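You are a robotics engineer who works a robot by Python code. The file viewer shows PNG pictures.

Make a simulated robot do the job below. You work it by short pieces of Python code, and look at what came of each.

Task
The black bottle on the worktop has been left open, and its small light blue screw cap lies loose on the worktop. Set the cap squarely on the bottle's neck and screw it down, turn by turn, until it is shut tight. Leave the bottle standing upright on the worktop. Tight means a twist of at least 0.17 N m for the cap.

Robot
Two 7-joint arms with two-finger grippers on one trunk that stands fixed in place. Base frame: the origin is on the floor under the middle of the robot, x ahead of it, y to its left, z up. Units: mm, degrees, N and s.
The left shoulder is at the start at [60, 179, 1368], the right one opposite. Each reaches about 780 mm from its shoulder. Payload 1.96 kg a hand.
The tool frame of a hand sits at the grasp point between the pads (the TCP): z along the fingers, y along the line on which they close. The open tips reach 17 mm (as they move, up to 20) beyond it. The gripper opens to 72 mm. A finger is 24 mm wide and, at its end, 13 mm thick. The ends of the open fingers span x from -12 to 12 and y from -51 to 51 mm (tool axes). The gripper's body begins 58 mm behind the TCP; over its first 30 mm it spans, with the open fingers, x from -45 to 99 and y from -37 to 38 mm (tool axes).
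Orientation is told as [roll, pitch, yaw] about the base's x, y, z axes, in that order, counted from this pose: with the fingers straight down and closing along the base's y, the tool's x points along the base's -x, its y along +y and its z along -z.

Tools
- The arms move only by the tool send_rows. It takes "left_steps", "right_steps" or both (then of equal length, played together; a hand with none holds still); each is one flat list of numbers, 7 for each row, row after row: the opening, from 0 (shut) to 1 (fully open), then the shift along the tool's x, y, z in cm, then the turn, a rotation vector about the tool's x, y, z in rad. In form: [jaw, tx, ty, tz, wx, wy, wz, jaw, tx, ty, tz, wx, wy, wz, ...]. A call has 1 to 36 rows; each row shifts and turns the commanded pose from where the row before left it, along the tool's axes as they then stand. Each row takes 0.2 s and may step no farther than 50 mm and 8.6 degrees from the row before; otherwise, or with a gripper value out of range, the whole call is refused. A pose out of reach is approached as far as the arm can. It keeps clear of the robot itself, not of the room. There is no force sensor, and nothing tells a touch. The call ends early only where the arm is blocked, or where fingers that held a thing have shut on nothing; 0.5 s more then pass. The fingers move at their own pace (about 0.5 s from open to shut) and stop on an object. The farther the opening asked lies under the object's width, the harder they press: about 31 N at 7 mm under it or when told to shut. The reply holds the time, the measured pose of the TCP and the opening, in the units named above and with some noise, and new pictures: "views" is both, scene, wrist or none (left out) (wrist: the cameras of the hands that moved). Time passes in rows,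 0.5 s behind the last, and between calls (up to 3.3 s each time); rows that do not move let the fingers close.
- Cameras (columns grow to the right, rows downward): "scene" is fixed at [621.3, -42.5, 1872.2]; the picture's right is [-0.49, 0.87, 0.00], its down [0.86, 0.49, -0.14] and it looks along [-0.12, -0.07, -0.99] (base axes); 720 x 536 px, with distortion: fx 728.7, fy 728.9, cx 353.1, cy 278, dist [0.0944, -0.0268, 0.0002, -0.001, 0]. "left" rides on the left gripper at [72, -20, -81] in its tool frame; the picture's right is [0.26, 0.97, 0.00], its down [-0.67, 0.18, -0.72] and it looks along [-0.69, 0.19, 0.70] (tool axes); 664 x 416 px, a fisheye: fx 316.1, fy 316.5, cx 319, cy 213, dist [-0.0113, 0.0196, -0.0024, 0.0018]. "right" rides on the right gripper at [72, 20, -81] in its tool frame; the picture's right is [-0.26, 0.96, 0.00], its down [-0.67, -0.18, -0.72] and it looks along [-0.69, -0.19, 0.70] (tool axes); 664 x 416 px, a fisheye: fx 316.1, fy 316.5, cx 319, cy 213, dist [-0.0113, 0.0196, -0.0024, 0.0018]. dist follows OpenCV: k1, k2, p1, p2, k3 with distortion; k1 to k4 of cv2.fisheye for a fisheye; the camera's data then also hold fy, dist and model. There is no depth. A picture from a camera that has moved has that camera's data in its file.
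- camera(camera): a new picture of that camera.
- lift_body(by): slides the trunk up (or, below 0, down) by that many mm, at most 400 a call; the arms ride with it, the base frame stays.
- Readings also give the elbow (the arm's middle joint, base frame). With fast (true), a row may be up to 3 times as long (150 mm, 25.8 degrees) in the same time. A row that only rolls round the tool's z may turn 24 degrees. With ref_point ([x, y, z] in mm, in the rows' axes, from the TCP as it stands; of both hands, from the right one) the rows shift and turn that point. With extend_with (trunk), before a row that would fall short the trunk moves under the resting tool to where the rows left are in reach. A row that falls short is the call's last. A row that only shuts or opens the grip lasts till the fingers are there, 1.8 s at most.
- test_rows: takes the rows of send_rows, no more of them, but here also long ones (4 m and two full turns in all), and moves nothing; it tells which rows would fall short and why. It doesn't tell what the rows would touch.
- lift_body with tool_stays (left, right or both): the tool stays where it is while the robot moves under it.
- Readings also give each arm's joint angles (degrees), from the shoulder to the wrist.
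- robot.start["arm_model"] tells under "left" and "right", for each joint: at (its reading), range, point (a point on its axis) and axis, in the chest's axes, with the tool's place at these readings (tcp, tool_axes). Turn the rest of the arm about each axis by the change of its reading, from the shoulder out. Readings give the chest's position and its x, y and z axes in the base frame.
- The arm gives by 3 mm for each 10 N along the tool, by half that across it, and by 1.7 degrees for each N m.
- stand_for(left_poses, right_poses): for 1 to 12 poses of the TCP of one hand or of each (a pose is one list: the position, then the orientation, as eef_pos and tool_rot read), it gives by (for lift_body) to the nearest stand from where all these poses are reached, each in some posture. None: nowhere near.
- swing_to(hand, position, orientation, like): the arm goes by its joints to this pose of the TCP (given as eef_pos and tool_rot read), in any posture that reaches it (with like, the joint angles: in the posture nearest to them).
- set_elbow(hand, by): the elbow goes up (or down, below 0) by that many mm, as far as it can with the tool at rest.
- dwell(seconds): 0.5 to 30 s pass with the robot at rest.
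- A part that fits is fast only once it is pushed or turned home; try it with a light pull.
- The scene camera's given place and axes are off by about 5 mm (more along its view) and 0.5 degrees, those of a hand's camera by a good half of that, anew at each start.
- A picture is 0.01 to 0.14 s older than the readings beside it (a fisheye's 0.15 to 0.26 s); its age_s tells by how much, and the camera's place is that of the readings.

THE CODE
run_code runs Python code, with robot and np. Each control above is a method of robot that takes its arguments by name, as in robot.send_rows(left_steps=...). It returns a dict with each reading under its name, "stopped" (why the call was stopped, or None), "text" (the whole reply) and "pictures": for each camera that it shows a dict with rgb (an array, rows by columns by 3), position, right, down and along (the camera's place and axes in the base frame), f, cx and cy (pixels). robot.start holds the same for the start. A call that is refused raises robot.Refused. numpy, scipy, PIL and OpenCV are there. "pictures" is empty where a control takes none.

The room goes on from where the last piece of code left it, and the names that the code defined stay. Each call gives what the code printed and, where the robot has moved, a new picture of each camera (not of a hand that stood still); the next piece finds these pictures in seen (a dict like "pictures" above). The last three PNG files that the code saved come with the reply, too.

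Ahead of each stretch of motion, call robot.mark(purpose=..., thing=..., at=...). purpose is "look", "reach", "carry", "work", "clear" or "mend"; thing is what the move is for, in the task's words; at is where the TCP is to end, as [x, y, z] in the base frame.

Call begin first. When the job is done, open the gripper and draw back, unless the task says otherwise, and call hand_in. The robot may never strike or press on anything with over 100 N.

Request:
begin()

```text
The code runs in /workdir/runs/start0.
time: 0.0
left_eef_pos: [333.8, 66.0, 1298.0]
left_tool_rot: [0.0, 0.0, -0.1]
left_finger_gap: 72.0
left_joint angles: [-17.5, -3.2, 4.6, 128.4, 0.3, 54.7, 22.0]
left_elbow: [78.1, 169.9, 1638.6]
right_eef_pos: [350.9, -198.7, 1266.7]
right_tool_rot: [0.0, 0.1, -0.1]
right_finger_gap: 72.1
right_joint angles: [-0.5, -0.3, -4.2, 132.0, 0.0, 48.2, -3.7]
right_elbow: [94.9, -181.3, 1638.5]
trunk travel left (down, up): [-913.0, 77.0]
chest position: [2.3, 0.3, 1368.6]
chest axes: [[1.0, -0.0002, -0.0009], [0.0002, 1.0, 0.0003], [0.0009, -0.0003, 1.0]]
at 0 s; pictures: scene, right, left
```

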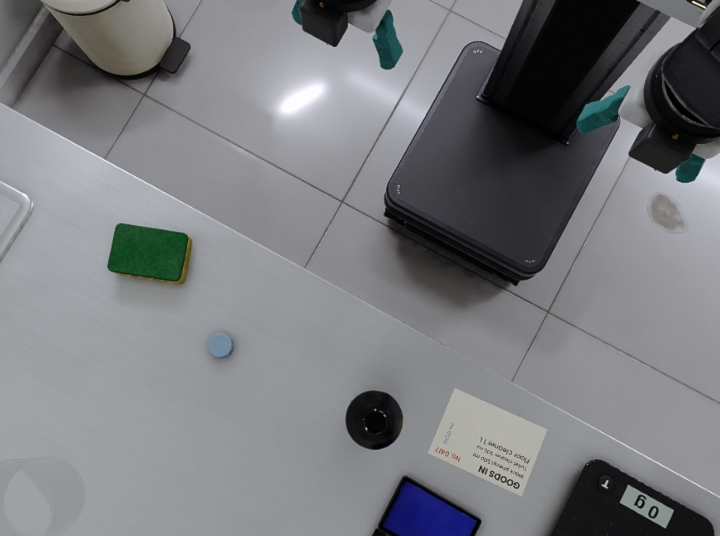

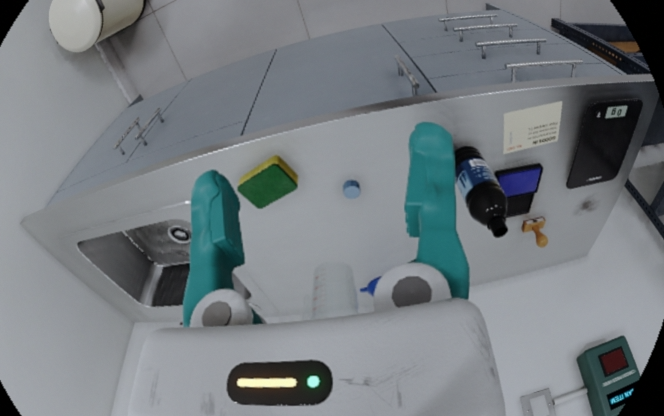

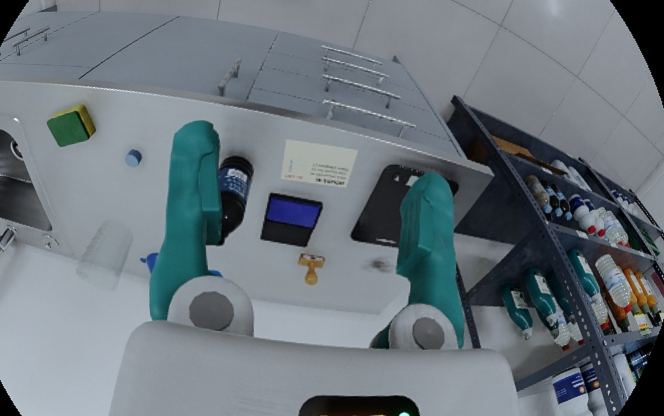

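```python
import cv2, json
from PIL import Image
S=robot.start
for k,v in S.items():
    if k not in('pictures','text'): print(k,v)
for k,p in S['pictures'].items():
    print(k,{a:b for a,b in p.items() if a!='rgb'})
def crop(p,box,name,sc=6):
    im=Image.fromarray(p['rgb']).crop(box)
    im=im.resize((im.width*sc,im.height*sc),Image.BICUBIC); im.save(name)
P=S['pictures']
crop(P['scene'],(190,310,430,470),'a.png',5)
crop(P['right'],(320,120,560,260),'b.png',5)
crop(P['left'],(100,120,340,260),'c.png',5)
```

```text
stopped None
time 0.0
left_eef_pos [333.8, 66.0, 1298.0]
left_tool_rot [0.0, 0.0, -0.1]
left_finger_gap 72.0
left_joint angles [-17.5, -3.2, 4.6, 128.4, 0.3, 54.7, 22.0]
left_elbow [78.1, 169.9, 1638.6]
right_eef_pos [350.9, -198.7, 1266.7]
right_tool_rot [0.0, 0.1, -0.1]
right_finger_gap 72.1
right_joint angles [-0.5, -0.3, -4.2, 132.0, 0.0, 48.2, -3.7]
right_elbow [94.9, -181.3, 1638.5]
trunk travel left (down, up) [-913.0, 77.0]
chest position [2.3, 0.3, 1368.6]
chest axes [[1.0, -0.0002, -0.0009], [0.0002, 1.0, 0.0003], [0.0009, -0.0003, 1.0]]
arm_model {'left': {'at': [-17.54, -3.19, 4.64, 128.44, 0.31, 54.74, 21.99], 'range': [[-129.0, 129.0], [-18.0, 155.0], [-147.0, 147.0], [2.0, 147.0], [-164.0, 164.0], [-115.0, 55.0], [-172.0, 172.0]], 'point': [[58.8, 178.9, -99.6], [58.7, 179.0, 0.4], [54.4, 180.3, 81.2], [76.1, 170.5, 271.8], [170.4, 132.2, 242.3], [331.7, 67.1, 119.6], [331.8, 67.1, 49.6]], 'axis': [[-0.0009, 0.0003, 1.0], [0.3013, 0.9535, 0.0], [0.0539, -0.0171, -0.9984], [0.3774, 0.926, 0.0046], [-0.7576, 0.3059, 0.5765], [0.3745, 0.9272, 0.0001], [-0.0008, 0.0002, 1.0]], 'slides': [False, False, False, False, False, False, False], 'tcp': [331.9, 67.1, -68.4], 'tool_axes': [[-1.0, 0.0001, -0.0008], [0.0001, 1.0, -0.0002], [0.0008, -0.0002,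 -1.0]]}, 'right': {'at': [-0.48, -0.29, -4.21, 132.04, -0.03, 48.24, -3.7], 'range': [[-129.0, 129.0], [-18.0, 155.0], [-147.0, 147.0], [2.0, 147.0], [-164.0, 164.0], [-115.0, 55.0], [-172.0, 172.0]], 'point': [[58.8, -178.2, -99.5], [58.7, -178.1, 0.5], [58.3, -178.1, 81.5], [91.6, -180.3, 270.6], [189.2, -186.7, 229.8], [347.8, -197.0, 88.2], [347.9, -197.0, 18.2]], 'axis': [[0.0009, -0.0003, -1.0], [-0.0084, 1.0, -0.0003], [-0.0059, 0.0003, 1.0], [0.065, 0.9979, 0.0001], [0.7451, -0.0485, -0.6652], [0.0647, 0.9979, -0.0003], [0.001, -0.0004, -1.0]], 'slides': [False, False, False, False, False, False, False], 'tcp': [348.0, -197.1, -99.8], 'tool_axes': [[-1.0, 0.0001, -0.001], [0.0001, 1.0, -0.0004], [0.001, -0.0004, -1.0]]}}
scene {'position': array([ 621.3,  -42.5, 1872.2]), 'right': array([-0.4901,  0.8716,  0.    ]), 'down': array([ 0.8629,  0.4852, -0.1413]), 'along': array([-0.1231, -0.0692, -0.99  ]), 'f': 728.7, 'cx': 353.1, 'cy': 278.0, 'fy': 728.9, 'dist': array([ 0.0944, -0.0268,  0.0002, -0.001 ,  0.    ]), 'model': 'radial', 'age_s': 0.07}
right {'position': array([ 278. , -177.2, 1347.6]), 'right': array([ 0.2629,  0.9648, -0.0013]), 'down': array([ 0.6745, -0.1827,  0.7153]), 'along': array([ 0.6898, -0.1889, -0.6989]), 'f': 316.1, 'cx': 319.0, 'cy': 213.0, 'fy': 316.5, 'dist': array([-0.0113,  0.0196, -0.0024,  0.0018]), 'model': 'fisheye', 'age_s': 0.211}
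left {'position': array([ 263.1,   45.6, 1380.5]), 'right': array([-0.2617,  0.9651,  0.0019]), 'down': array([0.6748, 0.1816, 0.7153]), 'along': array([ 0.6901,  0.1885, -0.6987]), 'f': 316.1, 'cx': 319.0, 'cy': 213.0, 'fy': 316.5, 'dist': array([-0.0113,  0.0196, -0.0024,  0.0018]), 'model': 'fisheye', 'age_s': 0.237}
at 0 s; pictures: a.png, b.png, c.png
```

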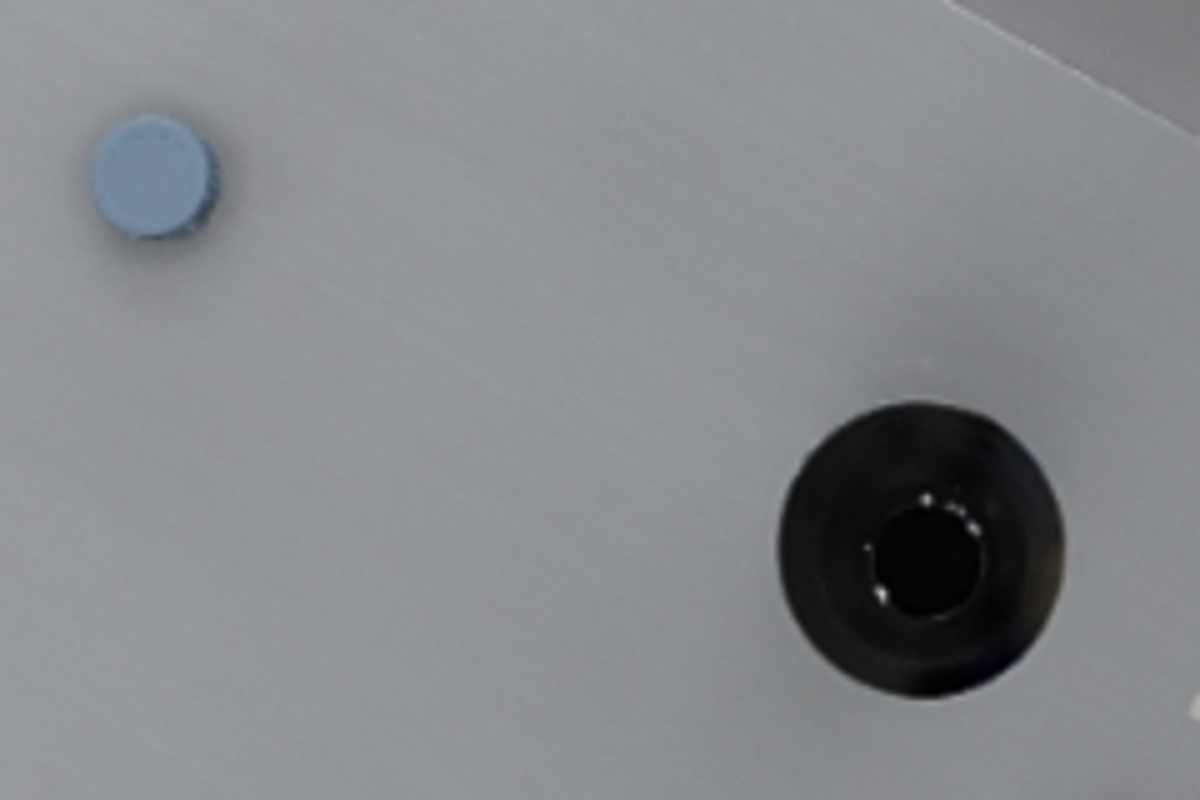

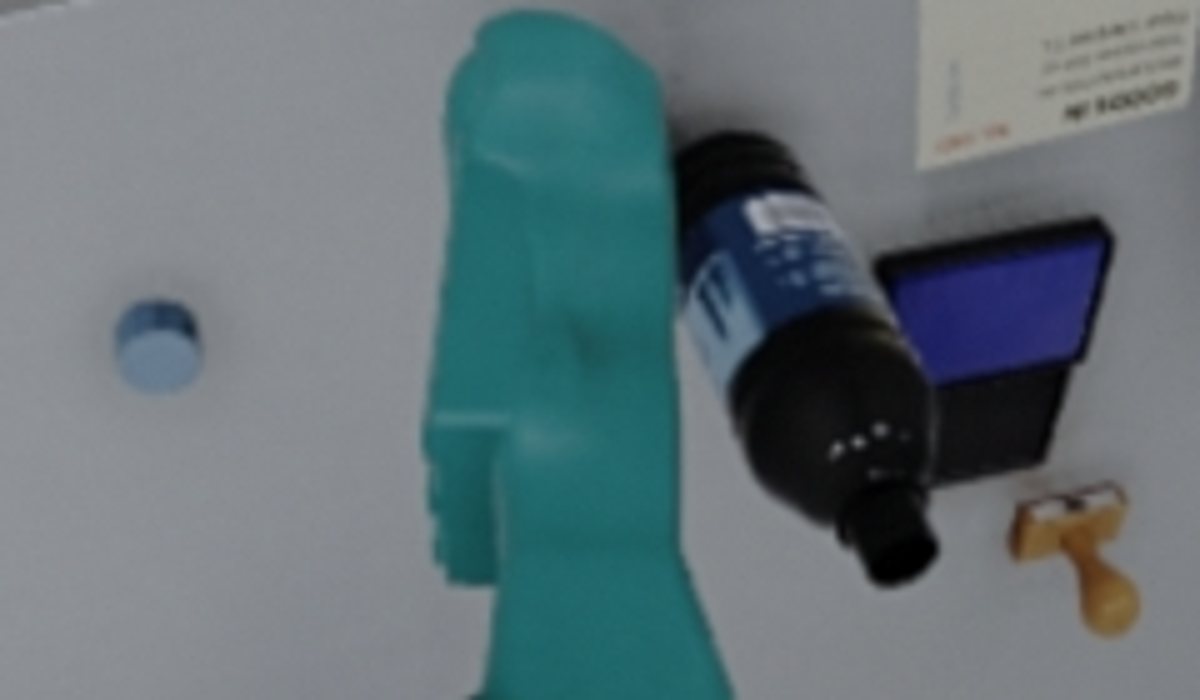

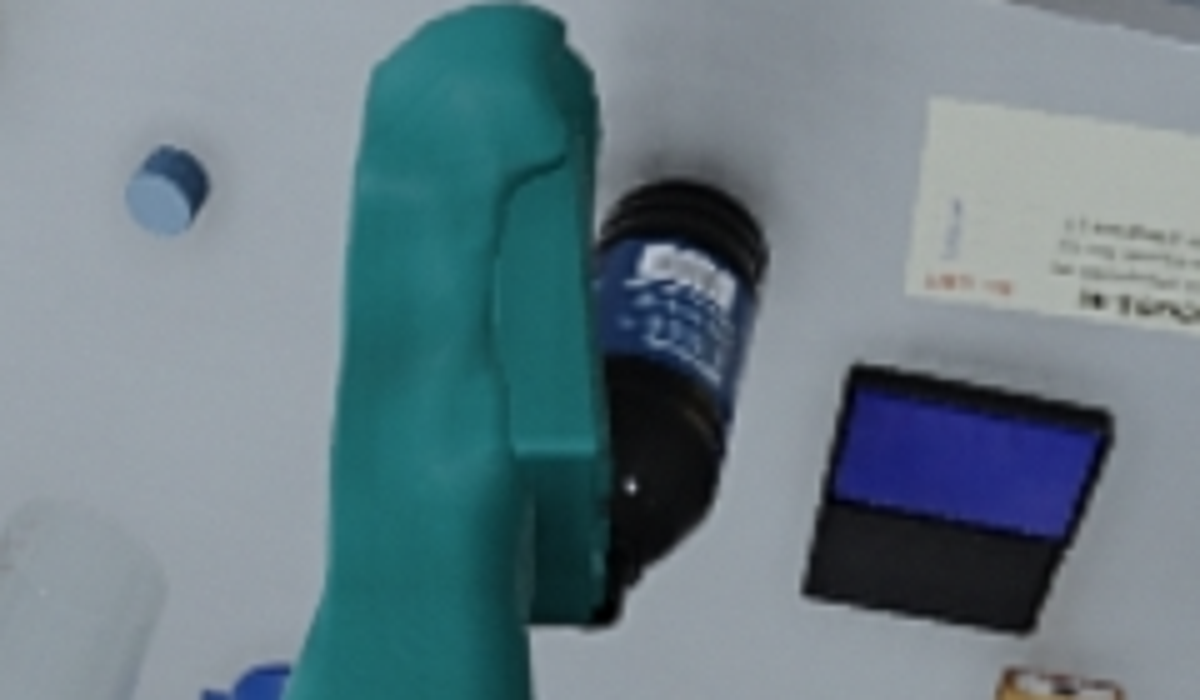

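```python
from scipy.spatial.transform import Rotation as Rot
from scipy.optimize import least_squares
def K(p): return np.array([[p['f'],0,p['cx']],[0,p['fy'],p['cy']],[0,0,1.]])
def Rc(p):
    M=np.array([p['right'],p['down'],p['along']],float).T
    u,s,vt=np.linalg.svd(M); return u@vt
def ray(p,uv):
    a=np.array(uv,float).reshape(1,1,2)
    if p['model']=='fisheye': n=cv2.fisheye.undistortPoints(a,K(p),np.array(p['dist'],float))
    else: n=cv2.undistortPoints(a,K(p),np.array(p['dist'],float))
    d=Rc(p)@np.array([*n.ravel(),1.]); return np.array(p['position'],float),d/np.linalg.norm(d)
def proj(p,X):
    X=np.atleast_2d(np.array(X,float)); c=(X-p['position'])@Rc(p)
    if p['model']=='fisheye':
        r=np.hypot(c[:,0],c[:,1]); th=np.arctan2(r,c[:,2]); k=p['dist']
        td=th*(1+k[0]*th**2+k[1]*th**4+k[2]*th**6+k[3]*th**8); s=td/np.maximum(r,1e-9)
        return np.c_[p['f']*c[:,0]*s+p['cx'],p['fy']*c[:,1]*s+p['cy']]
    o,_=cv2.projectPoints(c.reshape(-1,1,3),np.zeros(3),np.zeros(3),K(p),np.array(p['dist'],float)); return o.reshape(-1,2)
def tri(obs):
    A=np.zeros((3,3));b=np.zeros(3);R=[]
    for p,uv in obs:
        o,d=ray(p,uv);M=np.eye(3)-np.outer(d,d);A+=M;b+=M@o;R.append((o,M))
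    X=np.linalg.solve(A,b); return X.round(1),[round(np.linalg.norm(M@(X-o)),1) for o,M in R]
def onz(p,uv,z):
    o,d=ray(p,uv); return o+d*(z-o[2])/d[2]
def c2(box,sc,x,y): return (box[0]+(x+.5)/sc-.5, box[1]+(y+.5)/sc-.5)
sa=lambda x,y:(P['scene'],c2((190,310),5,x,y))
rb=lambda x,y:(P['right'],c2((320,120),5,x,y))
lc=lambda x,y:(P['left'],c2((100,120),5,x,y))
print('cap top',tri([sa(151,175),rb(160,361),lc(159,204)]))
print('cap top',tri([rb(160,361),lc(159,204)]))
print('mouth',tri([sa(927,562),rb(901,559)]))
print('paper',tri([(P['scene'],(428.5,452.5)),rb(919,169),lc(906,295)]))
print('paper2',tri([(P['scene'],(455,388)),lc(932,97),(P['right'],(503,112.5))]))
for z in (850,870,900):
    print(z,onz(*sa(93,175),z),onz(*sa(210,175),z))
```

```text
cap top (array([ 660.7, -220.9,  927.4]), [np.float64(5.8), np.float64(3.7), np.float64(6.3)])
cap top (array([ 648.2, -219.2,  940.3]), [np.float64(3.0), np.float64(3.0)])
mouth (array([ 646.8,   -3.2, 1080.9]), [np.float64(1.6), np.float64(1.6)])
paper (array([651.4,  80.3, 909.7]), [np.float64(5.0), np.float64(3.5), np.float64(5.1)])
paper2 (array([562.8,  72.1, 906.8]), [np.float64(4.9), np.float64(4.7), np.float64(3.2)])
850 [ 674.60221117 -243.87858631  850.        ] [ 658.82661027 -215.60629801  850.        ]
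870 [ 673.55931915 -239.93848483  870.        ] [ 658.09237802 -212.21936203  870.        ]
900 [ 671.99498112 -234.02833262  900.        ] [ 656.99102964 -207.13895806  900.        ]
at 0 s; pictures: none, as the robot has not moved
```

```python
def avgpic(cam,n=6):
    ps=[]
    for i in range(n):
        r=robot.camera(camera=cam); ps.append(r['pictures'][cam])
    q=dict(ps[0])
    q['rgbf']=np.mean([p['rgb'].astype(float) for p in ps],0); q['rgb']=q['rgbf'].round().astype(np.uint8)
    for k in('position','right','down','along'): q[k]=np.mean([p[k] for p in ps],0)
    q['spread']=np.std([p['position'] for p in ps],0)
    return q,r
A0={}
for c in('scene','left','right'):
    A0[c],r=avgpic(c,5); print(c,A0[c]['position'],A0[c]['spread'],r.get('time'))
print(r['text'])
for pose in ([655,-220,925,0,0,0],[645,-220,925,0,0,0],[635,-220,925,0,0,0],[647,-3,1085,0,0,0],[610,-20,1085,0,0,0],[600,-50,1085,0,0,0]):
    try: print(pose,robot.stand_for(right_poses=[pose])['text'])
    except Exception as e: print(pose,e)
for c in A0:
    im=A0[c]['rgbf']; im=(255*(im/255)**0.75).astype(np.uint8)
    Image.fromarray(im).resize((im.shape[1]*2,im.shape[0]*2),Image.BICUBIC).save(c+'.png')
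```

```text
scene [ 621.3  -42.5 1872.2] [0. 0. 0.] None
left [ 263.1   45.6 1380.5] [0. 0. 0.] None
right [ 278.  -177.2 1347.6] [0. 0. 0.] None
taken
[655, -220, 925, 0, 0, 0] by: None
[645, -220, 925, 0, 0, 0] by: None
[635, -220, 925, 0, 0, 0] by: None
[647, -3, 1085, 0, 0, 0] by: None
[610, -20, 1085, 0, 0, 0] by: None
[600, -50, 1085, 0, 0, 0] by: -100.0
at 0 s; pictures: scene, scene.png, left.png, right.png
```

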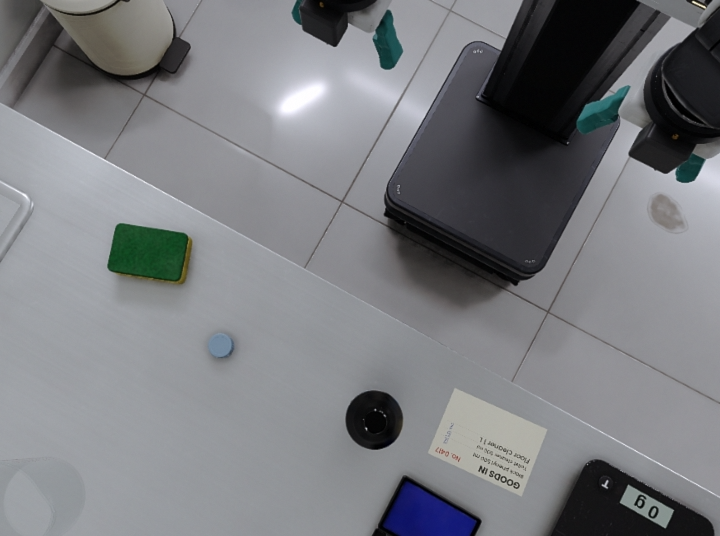

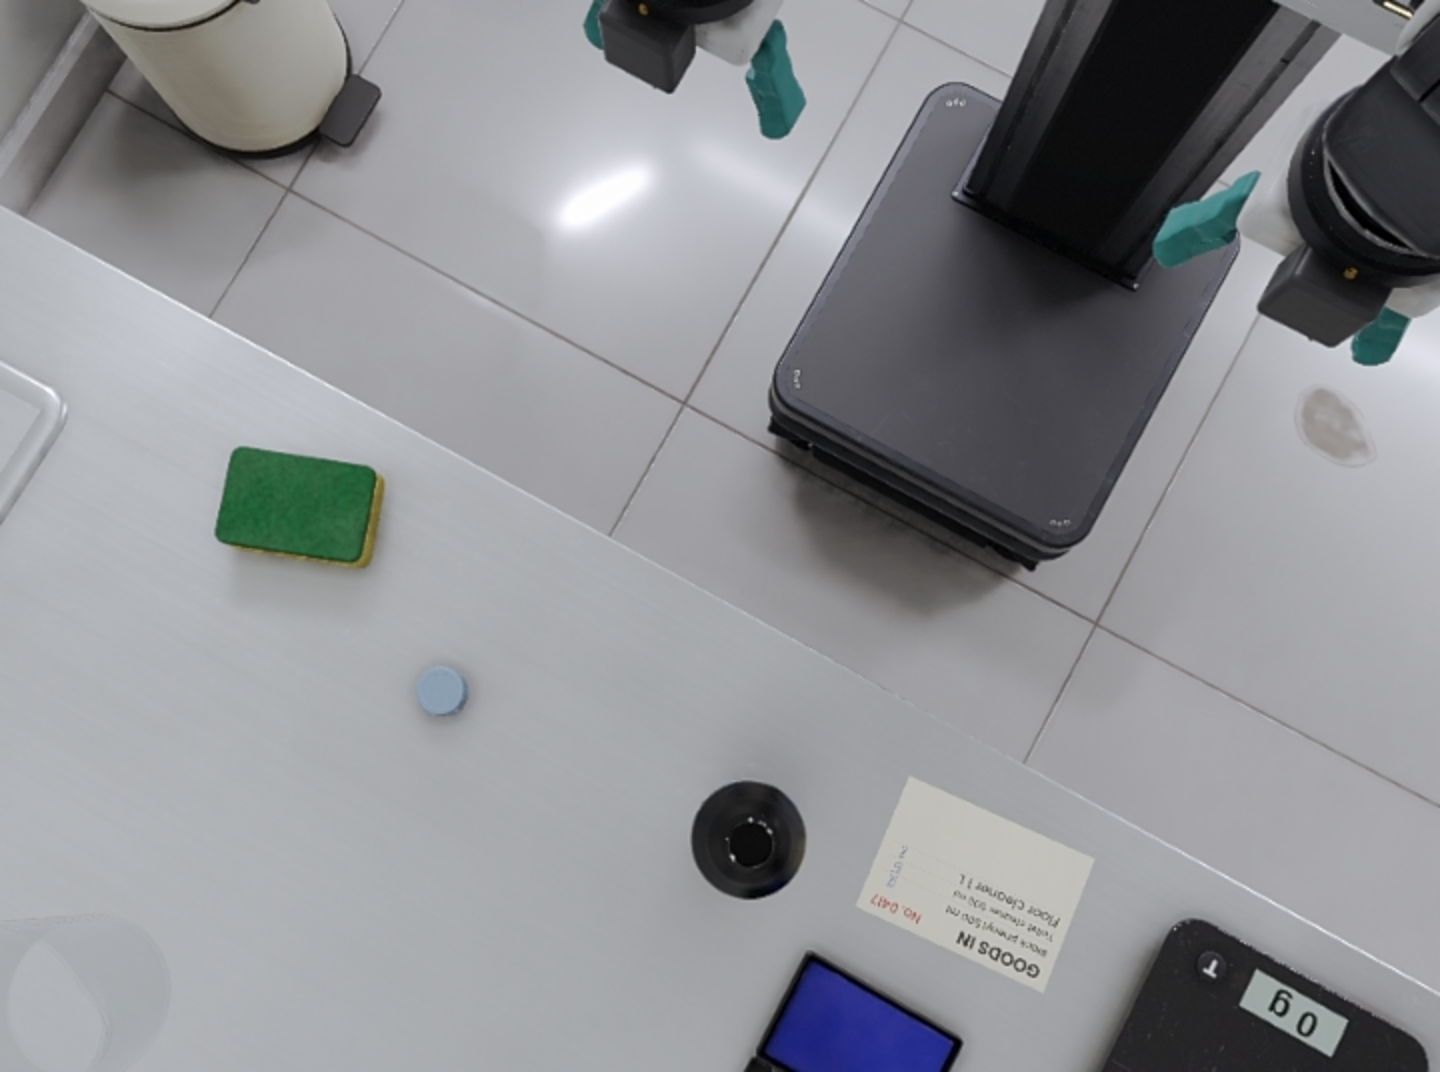

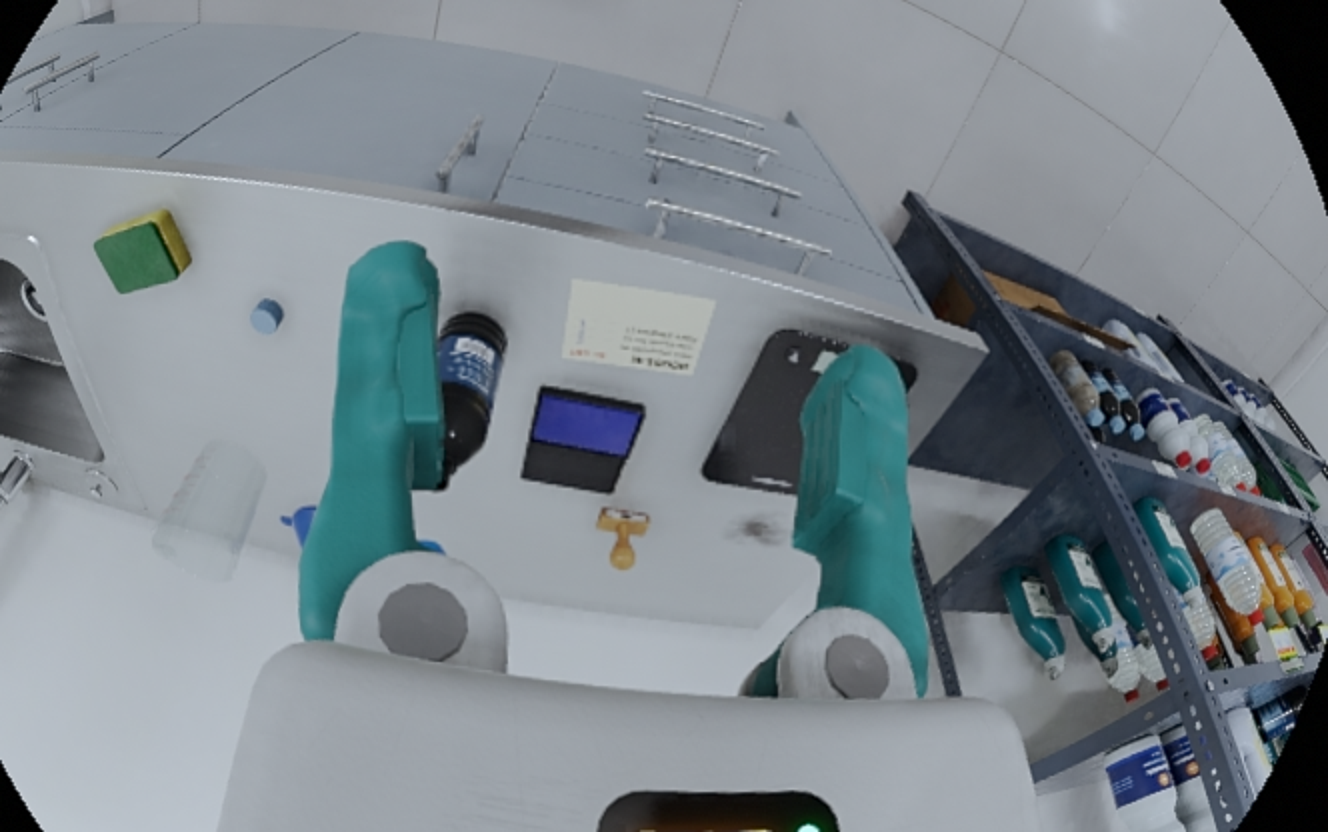

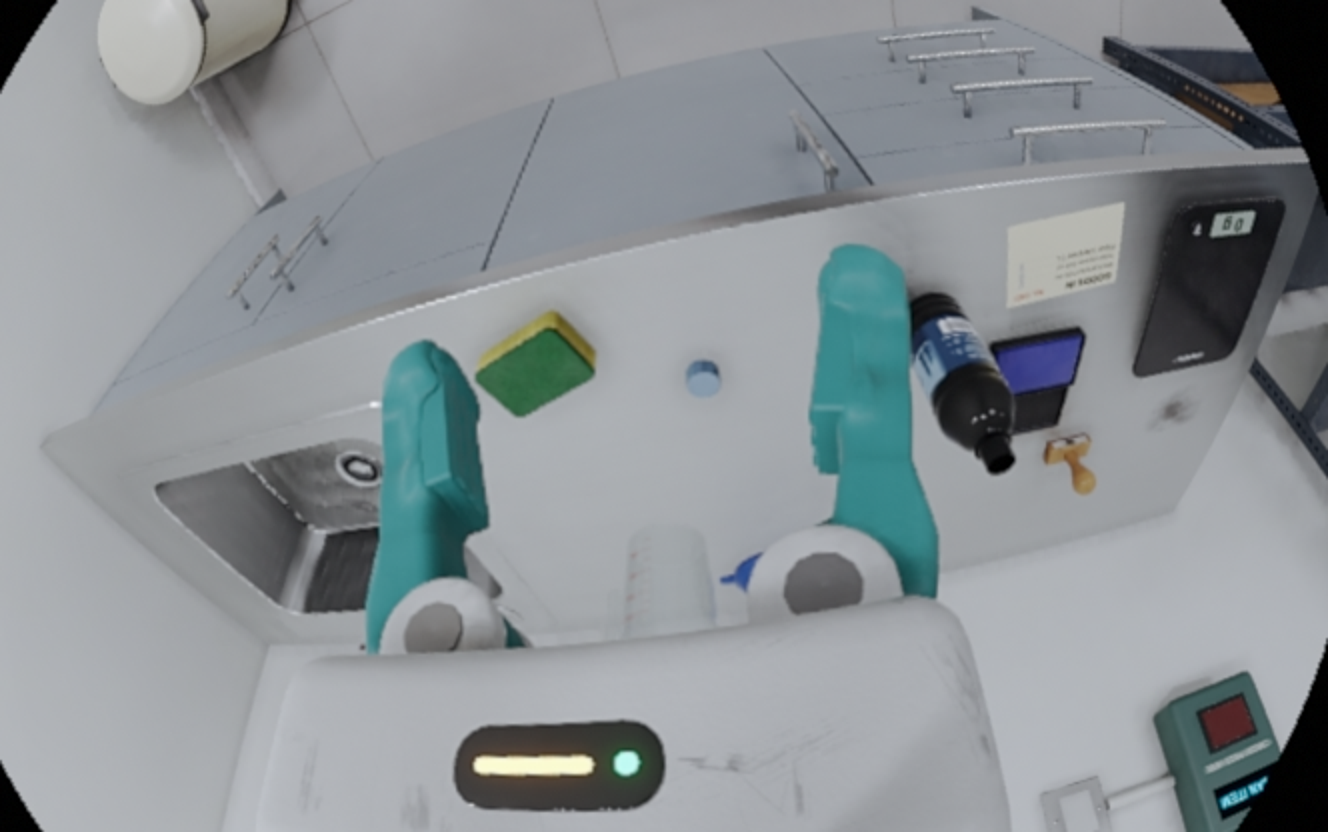

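```python
from scipy.ndimage import map_coordinates, gaussian_filter
def img(p): return p.get('rgbf',p['rgb']).astype(float)
def edge_pt(im,pt,n,w=3.0):
    t=np.arange(-w,w+.01,.125); xs=pt[0]+n[0]*t; ys=pt[1]+n[1]*t
    if im.ndim==2: im=im[...,None]
    v=np.stack([map_coordinates(im[...,c],[ys,xs],order=1) for c in range(im.shape[2])],1)
    v=gaussian_filter(v,(4,0),mode='nearest')
    g=np.linalg.norm(np.gradient(v,axis=0),axis=1); i=np.argmax(g)
    lo,hi=max(0,i-8),min(len(t),i+9); ww=np.maximum(g[lo:hi]-.5*g[i],0)
    tt=(t[lo:hi]*ww).sum()/ww.sum()
    return np.array(pt)+np.array(n)*tt,g[i]*8
def quad(p,C,it=2):
    im=img(p); C=np.array(C,float)
    for _ in range(it):
        N=[]
        for i in range(4):
            o,a=ray(p,C[i]);_,b=ray(p,C[(i+1)%4]);D=[]
            for s in np.linspace(.1,.9,17):
                u=proj(p,o+100*(a*(1-s)+b*s))[0]; e=C[(i+1)%4]-C[i]; n=np.array([-e[1],e[0]])/np.linalg.norm(e)
                q,g=edge_pt(im,u,n,2.0); D.append(ray(p,q)[1])
            D=np.array(D); nn=np.linalg.svd(D)[2][-1]; e=np.abs(D@nn); D=D[e<=np.percentile(e,75)]
            N.append(np.linalg.svd(D)[2][-1])
        C2=[]
        for i in range(4):
            d=np.cross(N[i-1],N[i]); d*=np.sign(d@ray(p,C[i])[1]); C2.append(proj(p,p['position']+100*d/np.linalg.norm(d))[0])
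        C=np.array(C2)
    return C
h=lambda L:[((x+.5)/2-.5,(y+.5)/2-.5) for x,y in L]
F={}
F['scene']={'paper':quad(A0['scene'],h([(910,776),(1094,858),(1043,991),(856,906)])),'disp':quad(A0['scene'],h([(1255,970),(1347,1018),(1332,1055),(1240,1006)]))}
F['left']={'paper':quad(A0['left'],h([(572,279),(715,298),(693,375),(562,358)]))}
F['right']={'paper':quad(A0['right'],h([(1007,226),(1125,202),(1115,282),(1007,307)])),'disp':quad(A0['right'],h([(1216,214),(1256,210),(1249,233),(1209,237)]))}
print(F)
for i in range(4): print(tri([(A0[c],F[c]['paper'][i]) for c in F]),tri([(A0[c],F[c]['paper'][i]) for c in ('left','right')]))
def gam(p,box,name,sc=8,g=.5,pts=None):
    im=(255*(img(p)/255)**g).astype(np.uint8)
    im=Image.fromarray(im).crop(box); im=np.array(im.resize((im.width*sc,im.height*sc),Image.BICUBIC))
    if pts is not None:
        for u in pts:
            cv2.circle(im,(int(round((u[0]-box[0]+.5)*sc-.5)),int(round((u[1]-box[1]+.5)*sc-.5))),1,(255,0,0),-1)
    if name: Image.fromarray(im).save(name)
    return im
gam(A0['right'],(435,135,555,245),'a.png',9)
gam(A0['scene'],(335,380,415,460),'b.png',12,.4)
gam(A0['left'],(205,145,330,255),'c.png',9)
```

```text
{'scene': {'paper': array([[454.3042711 , 387.43883353],
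       [547.07527448, 429.08386169],
       [521.08985276, 496.06586861],
       [427.27945429, 452.72313394]]), 'disp': array([[627.80364252, 484.05593597],
       [673.77829011, 509.8399563 ],
       [665.22601483, 528.12466027],
       [619.05155832, 502.07381723]])}, 'left': {'paper': array([[285.95536908, 138.73745402],
       [357.96525533, 149.61830218],
       [346.46252543, 184.91837451],
       [280.08314805, 179.3183832 ]])}, 'right': {'paper': array([[503.44512446, 112.97507736],
       [562.06512676, 100.43989707],
       [557.14925363, 140.60037869],
       [502.89672502, 153.86064441]]), 'disp': array([[607.39502023, 106.63361981],
       [627.63685144, 104.83034675],
       [624.3289728 , 115.84813014],
       [604.28304176, 118.14145197]])}}
(array([562.4,  71.6, 908. ]), [np.float64(4.1), np.float64(4.0), np.float64(2.4)]) (array([559. ,  67.9, 913.1]), [np.float64(2.2), np.float64(2.2)])
(array([551.1, 200.4, 907.6]), [np.float64(3.5), np.float64(3.4), np.float64(2.3)]) (array([550. , 197.2, 909.7]), [np.float64(2.2), np.float64(2.2)])
(array([641.1, 208.9, 905.4]), [np.float64(4.2), np.float64(3.3), np.float64(0.9)]) (array([637.6, 204. , 909.8]), [np.float64(0.3), np.float64(0.3)])
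(array([652.4,  79.1, 910.4]), [np.float64(4.9), np.float64(5.3), np.float64(4.0)]) (array([647.9,  74.9, 915.4]), [np.float64(3.7), np.float64(3.7)])
at 0 s; pictures: a.png, b.png, c.png
```

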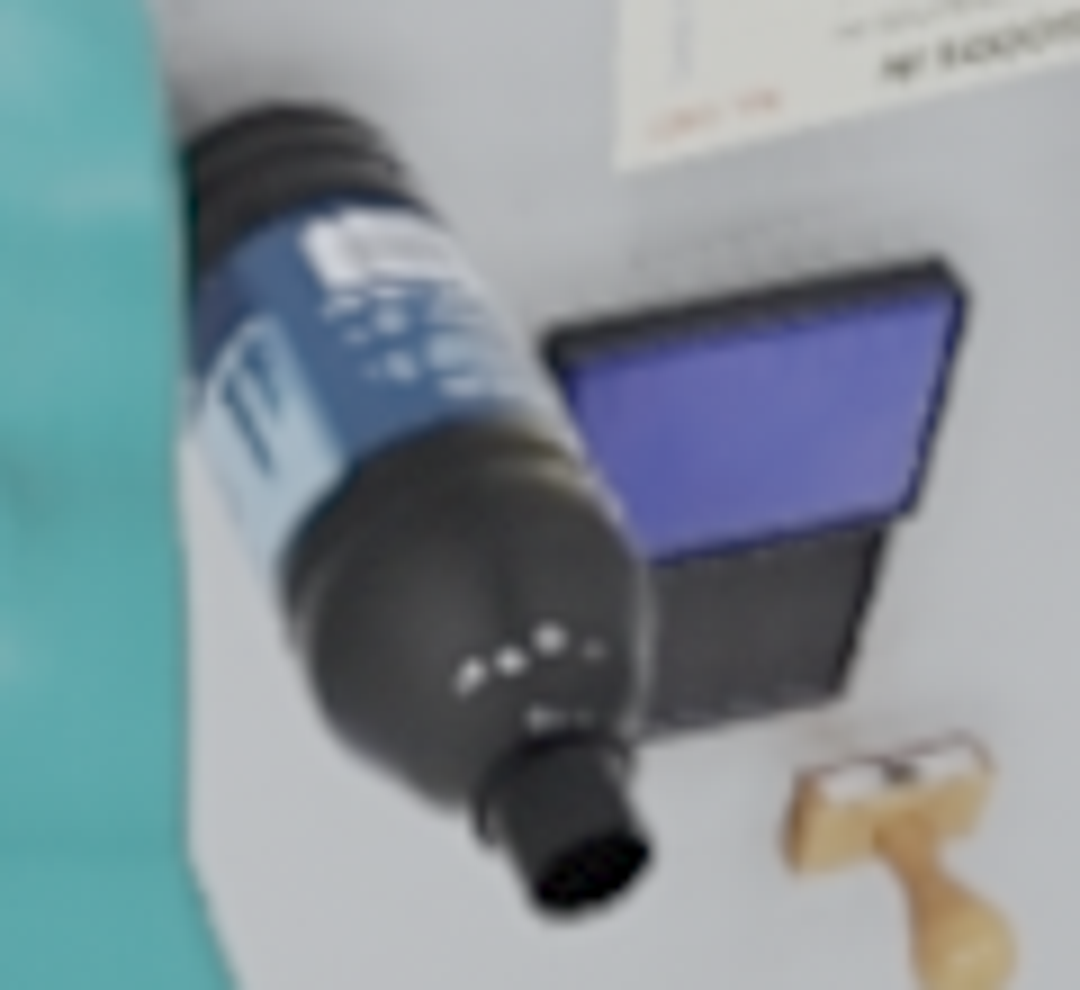

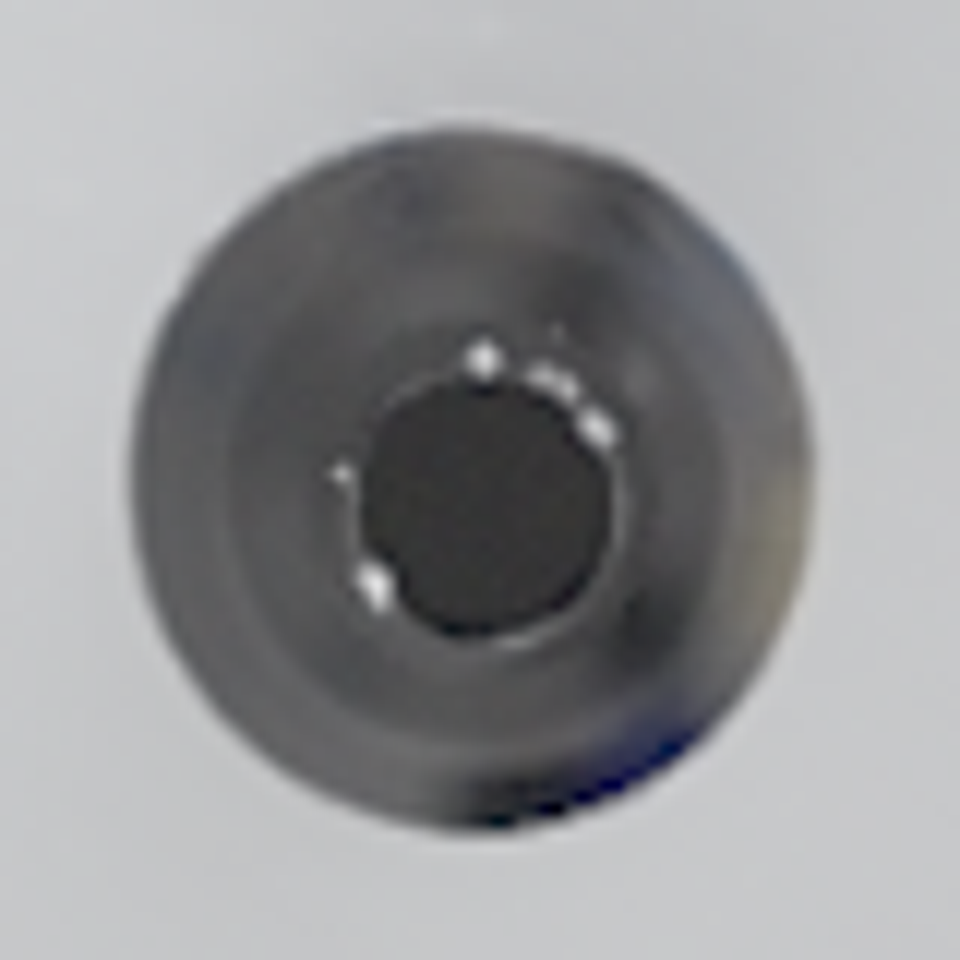

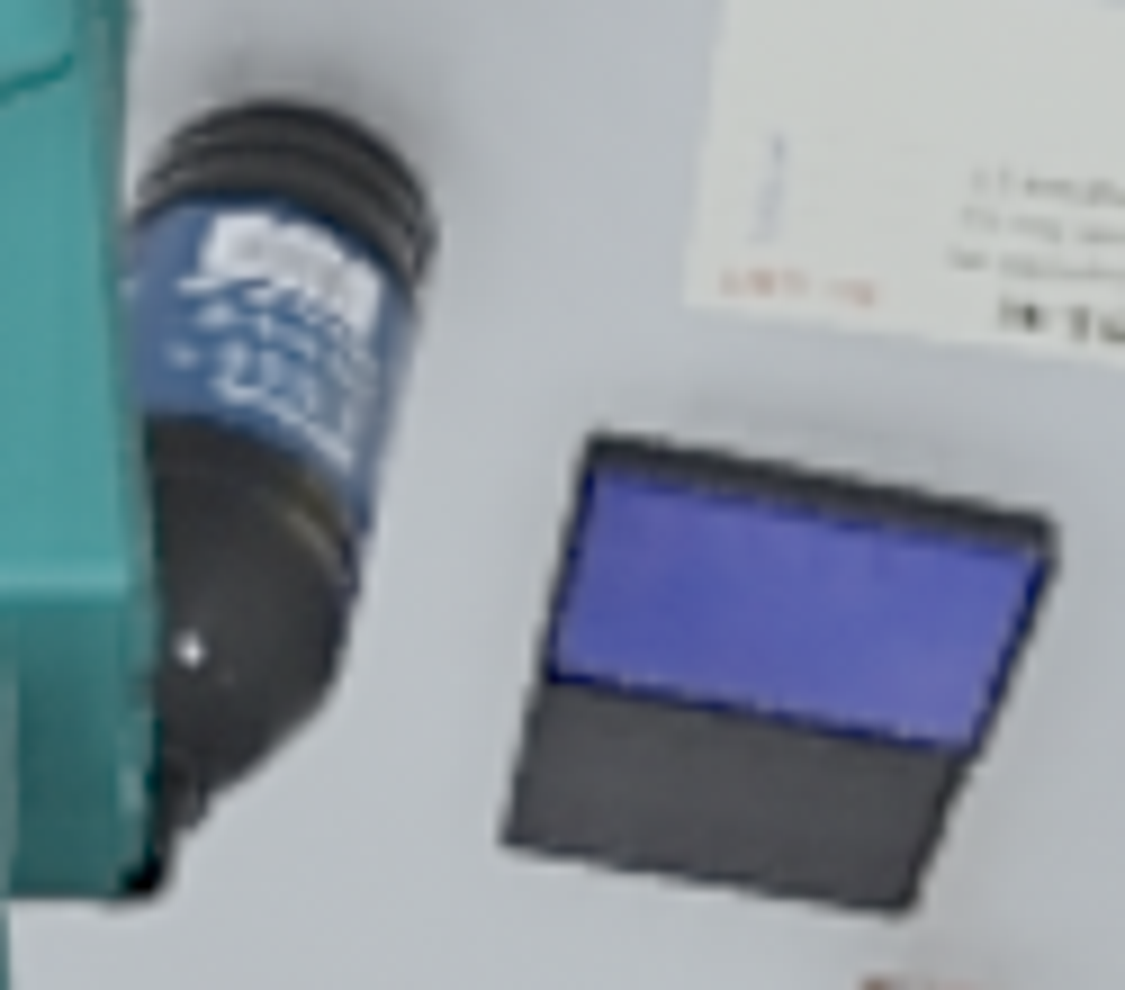

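```python
V={'s0':('scene',A0['scene']),'l0':('left',A0['left']),'r0':('right',A0['right'])}
OB=[] # view, name, uv, sigma
for v,c in (('s0','scene'),('l0','left'),('r0','right')):
    for k in F[c]:
        for i in range(4): OB.append((v,k+str(i),tuple(F[c][k][i]),.5))
OB=[o for o in OB if not(o[0]=='l0' and o[1] in('paper2','paper3'))]
OB+=[('l0','paper2',h([(693,375)])[0],.6),('l0','paper3',c2((205,145),9,682,305),.5)]
OB+=[('s0','cap',sa(151,175)[1],.3),('r0','cap',rb(160,361)[1],.3),('l0','cap',lc(159,204)[1],.3)]
OB+=[('s0','mouth',c2((335,380),12,485,508),.3),('r0','mouth',c2((435,135),9,589,867),.4)]
OB+=[('s0','ink0',h([(813,959)])[0],.7),('s0','ink1',h([(955,1045)])[0],.7),('l0','ink0',c2((205,145),9,597,465),.6),('l0','ink1',c2((205,145),9,1039,552),.6),('r0','ink0',c2((435,135),9,566,370),.6),('r0','ink1',c2((435,135),9,956,282),.6)]
OB+=[('l0','lid1',c2((205,145),9,912,913),.6),('r0','lid1',c2((435,135),9,842,698),.6)]
OB+=[('s0','T',h([(1212,967)])[0],.7),('l0','T',h([(793,354)])[0],.7),('r0','T',h([(1198,229)])[0],.7)]
def green(p):
    im=img(p); m=(im[...,1]>1.35*im[...,0])&(im[...,1]>1.35*im[...,2])&(im[...,1]>25)
    n,l,st,ce=cv2.connectedComponentsWithStats(m.astype(np.uint8)); i=1+np.argmax(st[1:,4])
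    cs=max(cv2.findContours((l==i).astype(np.uint8),cv2.RETR_EXTERNAL,cv2.CHAIN_APPROX_NONE)[0],key=len).reshape(-1,2)
    W=np.array([onz(p,u,935)[:2] for u in cs],np.float32); M=cv2.moments(W); return tuple(proj(p,[M['m10']/M['m00'],M['m01']/M['m00'],935])[0])
for v in V: OB.append((v,'sponge',green(V[v][1]),.6))
def corr(p,x):
    q=dict(p);R=Rc(p); q['position']=p['position']+R@x[:3]; R2=R@Rot.from_rotvec(np.radians(x[3:6])).as_matrix()
    q['right'],q['down'],q['along']=R2.T; return q
CI={'scene':0,'left':1,'right':2}
def BA(verbose=True):
    global CC,PT,VC
    names=sorted({o[1] for o in OB}); names=[n for n in names if sum(o[1]==n for o in OB)>1]
    ob=[o for o in OB if o[1] in names]
    vs=[v for v in V if V[v][0]!='scene']
    X0=np.array([tri([(V[o[0]][1],o[2]) for o in ob if o[1]==n])[0] for n in names])
    def un(x):
        cc=x[:18].reshape(3,6); vv=x[18:18+6*len(vs)].reshape(-1,6); X=x[18+6*len(vs):].reshape(-1,3)
        cams={v:corr(V[v][1],cc[CI[V[v][0]]]+(vv[vs.index(v)] if v in vs else 0)) for v in V}
        return cc,vv,dict(zip(names,X)),cams
    def f(x):
        cc,vv,X,cams=un(x); r=[]
        for v in V:
            oo=[o for o in ob if o[0]==v]
            if oo: r+=list(((proj(cams[v],[X[o[1]] for o in oo])-np.array([o[2] for o in oo]))/np.array([o[3] for o in oo])[:,None]).ravel())
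        r+=list(cc[0]/[4,4,7,.35,.35,.35])+list(cc[1]/[2.2,2.2,3.5,.2,.2,.2])+list(cc[2]/[2.2,2.2,3.5,.2,.2,.2])
        r+=list((vv/[.3,.3,.3,.08,.08,.08]).ravel())
        zs=np.array([X[n][2] for n in names if n.startswith('paper')]); r+=list((zs-zs.mean())/.1)
        return np.array(r)
    s=least_squares(f,np.r_[np.zeros(18+6*len(vs)),X0.ravel()],loss='soft_l1',f_scale=2)
    CC,vv,PT,VC=un(s.x); sd=np.sqrt(np.diag(np.linalg.inv(s.jac.T@s.jac)))
    if verbose:
        print(CC.round(2)); print(sd[:18].reshape(3,6).round(2)); print('views',dict(zip(vs,vv.round(2).tolist())))
        for i,n in enumerate(names): print(n,PT[n].round(1),sd[18+6*len(vs):].reshape(-1,3)[i].round(1),[(o[0],round(float(np.linalg.norm(proj(VC[o[0]],PT[n])[0]-o[2])),1)) for o in ob if o[1]==n])
BA()
zt=PT['paper0'][2]
for u in h([(0,207),(610,537),(1027,765),(1439,993)]): print('edge',onz(VC['s0'],u,zt).round(1))
for u in h([(1180,915),(1105,1072),(1430,1040)]): print('scale',onz(VC['s0'],u,zt+20).round(1))
for z in (1010,1030): print(np.linalg.norm(onz(VC['s0'],c2((335,380),12,130,475),z)-onz(VC['s0'],c2((335,380),12,818,490),z)))
print('beaker',onz(VC['s0'],(47,497),zt))
```

```text
[[ 0.79 -1.05 -0.04  0.2  -0.16  0.56]
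 [ 0.68 -1.42  4.07  0.08  0.23  0.05]
 [-0.57  2.01 -2.19 -0.07  0.03  0.02]]
[[2.87 3.49 5.37 0.26 0.2  0.24]
 [2.02 1.98 2.84 0.18 0.2  0.15]
 [1.92 2.07 2.77 0.17 0.17 0.15]]
views {'l0': [0.01, -0.03, 0.03, 0.01, 0.03, 0.01], 'r0': [-0.01, 0.03, -0.02, -0.01, 0.01, 0.0]}
T [575.1 284.2 930.1] [4.3 4.6 6.4] [('s0', 0.2), ('l0', 0.8), ('r0', 0.4)]
cap [ 659.5 -221.   927.5] [4.9 2.7 6. ] [('s0', 0.0), ('r0', 0.1), ('l0', 0.1)]
disp0 [562.6 309.3 926.8] [4.2 4.8 6.4] [('s0', 0.0), ('r0', 0.1)]
disp1 [562.7 369.4 927.9] [4.3 5.5 6.5] [('s0', 0.2), ('r0', 0.3)]
disp2 [587.3 368.8 928.9] [4.5 5.5 6.5] [('s0', 0.0), ('r0', 0.0)]
disp3 [587.4 308.4 928. ] [4.4 4.8 6.5] [('s0', 0.2), ('r0', 0.4)]
ink0 [692.5  68.4 920.9] [5.2 2.8 6.3] [('s0', 0.8), ('l0', 0.3), ('r0', 1.1)]
ink1 [694.3 170.9 917.8] [5.3 3.6 6.5] [('s0', 0.2), ('l0', 0.8), ('r0', 1.0)]
lid1 [833.3 173.4 914.9] [9.  4.6 8.1] [('l0', 0.1), ('r0', 0.1)]
mouth [ 644.1   -6.2 1086.2] [4.2 2.1 4.2] [('s0', 0.1), ('r0', 0.2)]
paper0 [561.2  71.1 909.9] [4.  2.7 6.3] [('s0', 0.0), ('l0', 0.2), ('r0', 0.2)]
paper1 [550.1 199.  909.9] [4.  3.7 6.3] [('s0', 0.2), ('l0', 0.4), ('r0', 0.1)]
paper2 [640.2 206.8 909.9] [4.8 3.9 6.3] [('s0', 0.2), ('r0', 0.2), ('l0', 0.5)]
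paper3 [651.2  78.8 909.9] [4.8 2.8 6.3] [('s0', 0.1), ('r0', 0.1), ('l0', 0.2)]
sponge [ 600.  -361.2  937.1] [4.5 3.9 6.2] [('s0', 0.2), ('l0', 0.5), ('r0', 0.2)]
edge [ 519.2 -646.9  909.9]
edge [ 518.2 -176.6  909.9]
edge [518.3 134.7 909.9]
edge [519.4 418.2 909.9]
scale [556.6 254.4 929.9]
scale [662.7 254.7 929.9]
scale [549.3 415.  929.9]
66.4258971375002
64.88538075954035
beaker [ 925.98499251 -315.97105217  909.86062447]
at 0 s; pictures: none, as the robot has not moved
```

```python
B=PT['mouth'].copy()
def sil(p,uv,B):
    o,d=ray(p,uv); t=((B[:2]-o[:2])@d[:2])/(d[:2]@d[:2]); X=o+t*d; return round(float(np.linalg.norm(X[:2]-B[:2])),1),round(float(X[2]),1)
def oncyl(p,uv,B,r):
    o,d=ray(p,uv); a=d[:2]@d[:2]; b=2*(o[:2]-B[:2])@d[:2]; c=(o[:2]-B[:2])@(o[:2]-B[:2])-r*r
    t=(-b-np.sqrt(b*b-4*a*c))/2/a; return (o+t*d).round(1)
for u in [(195,440),(240,525),(278,595),(300,660),(400,160),(440,215),(500,290),(545,360),(520,880),(645,830),(478,825),(632,755)]:
    print(u,sil(VC['r0'],c2((435,135),9,*u),B))
for u in [(435,235),(420,310),(390,440),(370,540),(355,600),(335,690)]:
    print('L',u,sil(VC['l0'],c2((205,145),9,*u),B))
for u in [(265,105),(305,205),(410,432),(425,470)]: print(oncyl(VC['r0'],c2((435,135),9,*u),B,32.5))
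# wrist box of the left hand in the scene picture
for z in (1400,1430,1460):
    print(z,[ (onz(VC['s0'],u,z)-S['left_eef_pos']).round(0) for u in h([(1258,310),(1332,345),(1303,248)])],[ (onz(VC['s0'],u,z-31)-S['right_eef_pos']).round(0) for u in h([(606,57),(670,92)])])
AM=S['arm_model']
R0=np.diag([-1.,1,-1])
def Rof(rpy): return Rot.from_euler('xyz',rpy,degrees=True).as_matrix()@R0
def rpyof(R): return Rot.from_matrix(R@R0.T).as_euler('xyz',degrees=True)
def fk(hand,q,cz):
    m=AM[hand];R=np.eye(3);t=np.zeros(3);pts=[]
    for i in range(7):
        p=np.array(m['point'][i]);a=np.array(m['axis'][i]);a=a/np.linalg.norm(a)
        pts.append(R@p+t)
        Ri=Rot.from_rotvec(a*np.radians(q[i]-m['at'][i])).as_matrix()
        t=t+R@(p-Ri@p);R=R@Ri
    c=np.array([2.3,.3,cz])
    return R@np.array(m['tcp'])+t+c,R@np.array(m['tool_axes']).T,np.array(pts)+c
def ik(hand,p,R,cz,q0,w=.02):
    m=AM[hand];lo,hi=np.array(m['range']).T
    def f(q):
        a,b,_=fk(hand,q,cz); return np.r_[a-p,200*Rot.from_matrix(b@R.T).as_rotvec(),w*(q-q0)]
    s=least_squares(f,np.clip(q0,lo+.01,hi-.01),bounds=(lo,hi)); return s.x,np.linalg.norm(s.fun[:6])
sh=np.array([61.,-177.8]); u=(B[:2]-sh)/np.linalg.norm(B[:2]-sh); print(np.linalg.norm(B[:2]-sh))
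for d in (40,44,48,52):
    p=B[:2]-u*d; print(d,p,robot.stand_for(right_poses=[[*p,1088,0,0,0]])['text'])
for lean in (8,10,12,14,16,20):
    print(lean,robot.stand_for(right_poses=[[660-12*np.sin(np.radians(lean)),-221,930,0,-lean,-4]])['text'])
```

```text
(195, 440) (32.1, 960.8)
(240, 525) (31.0, 985.5)
(278, 595) (29.9, 1004.8)
(300, 660) (31.0, 1020.8)
(400, 160) (31.5, 921.2)
(440, 215) (32.4, 940.4)
(500, 290) (34.8, 966.1)
(545, 360) (35.2, 987.0)
(520, 880) (11.2, 1082.5)
(645, 830) (11.4, 1085.1)
(478, 825) (13.9, 1068.9)
(632, 755) (15.0, 1070.9)
L (435, 235) (30.7, 909.6)
L (420, 310) (31.4, 934.2)
L (390, 440) (31.5, 973.7)
L (370, 540) (32.1, 1001.3)
L (355, 600) (31.8, 1017.1)
L (335, 690) (31.7, 1039.6)
[611.7  -8.  918.3]
[612.  -11.4 949.7]
[ 612.8  -14.8 1012.5]
[ 613.   -15.5 1021.8]
1400 [array([ 67., -23., 102.]), array([ 66.,   3., 102.]), array([ 41., -20., 102.])] [array([ 62.,  -1., 102.]), array([ 63.,  25., 102.])]
1430 [array([ 81., -29., 132.]), array([ 80.,  -4., 132.]), array([ 56., -25., 132.])] [array([ 75.,   8., 132.]), array([ 75.,  33., 132.])]
1460 [array([ 95., -34., 162.]), array([ 94., -11., 162.]), array([ 72., -31., 162.])] [array([ 87.,  17., 162.]), array([ 87.,  41., 162.])]
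607.8451784809679
40 [605.75927203 -17.53309057] by: None
44 [601.92189317 -18.6620385 ] by: None
48 [598.0845143  -19.79098643] by: None
52 [594.24713543 -20.91993436] by: -100.0
8 by: None
10 by: None
12 by: None
14 by: -200.0
16 by: -200.0
20 by: -200.0
at 0 s; pictures: scene
```

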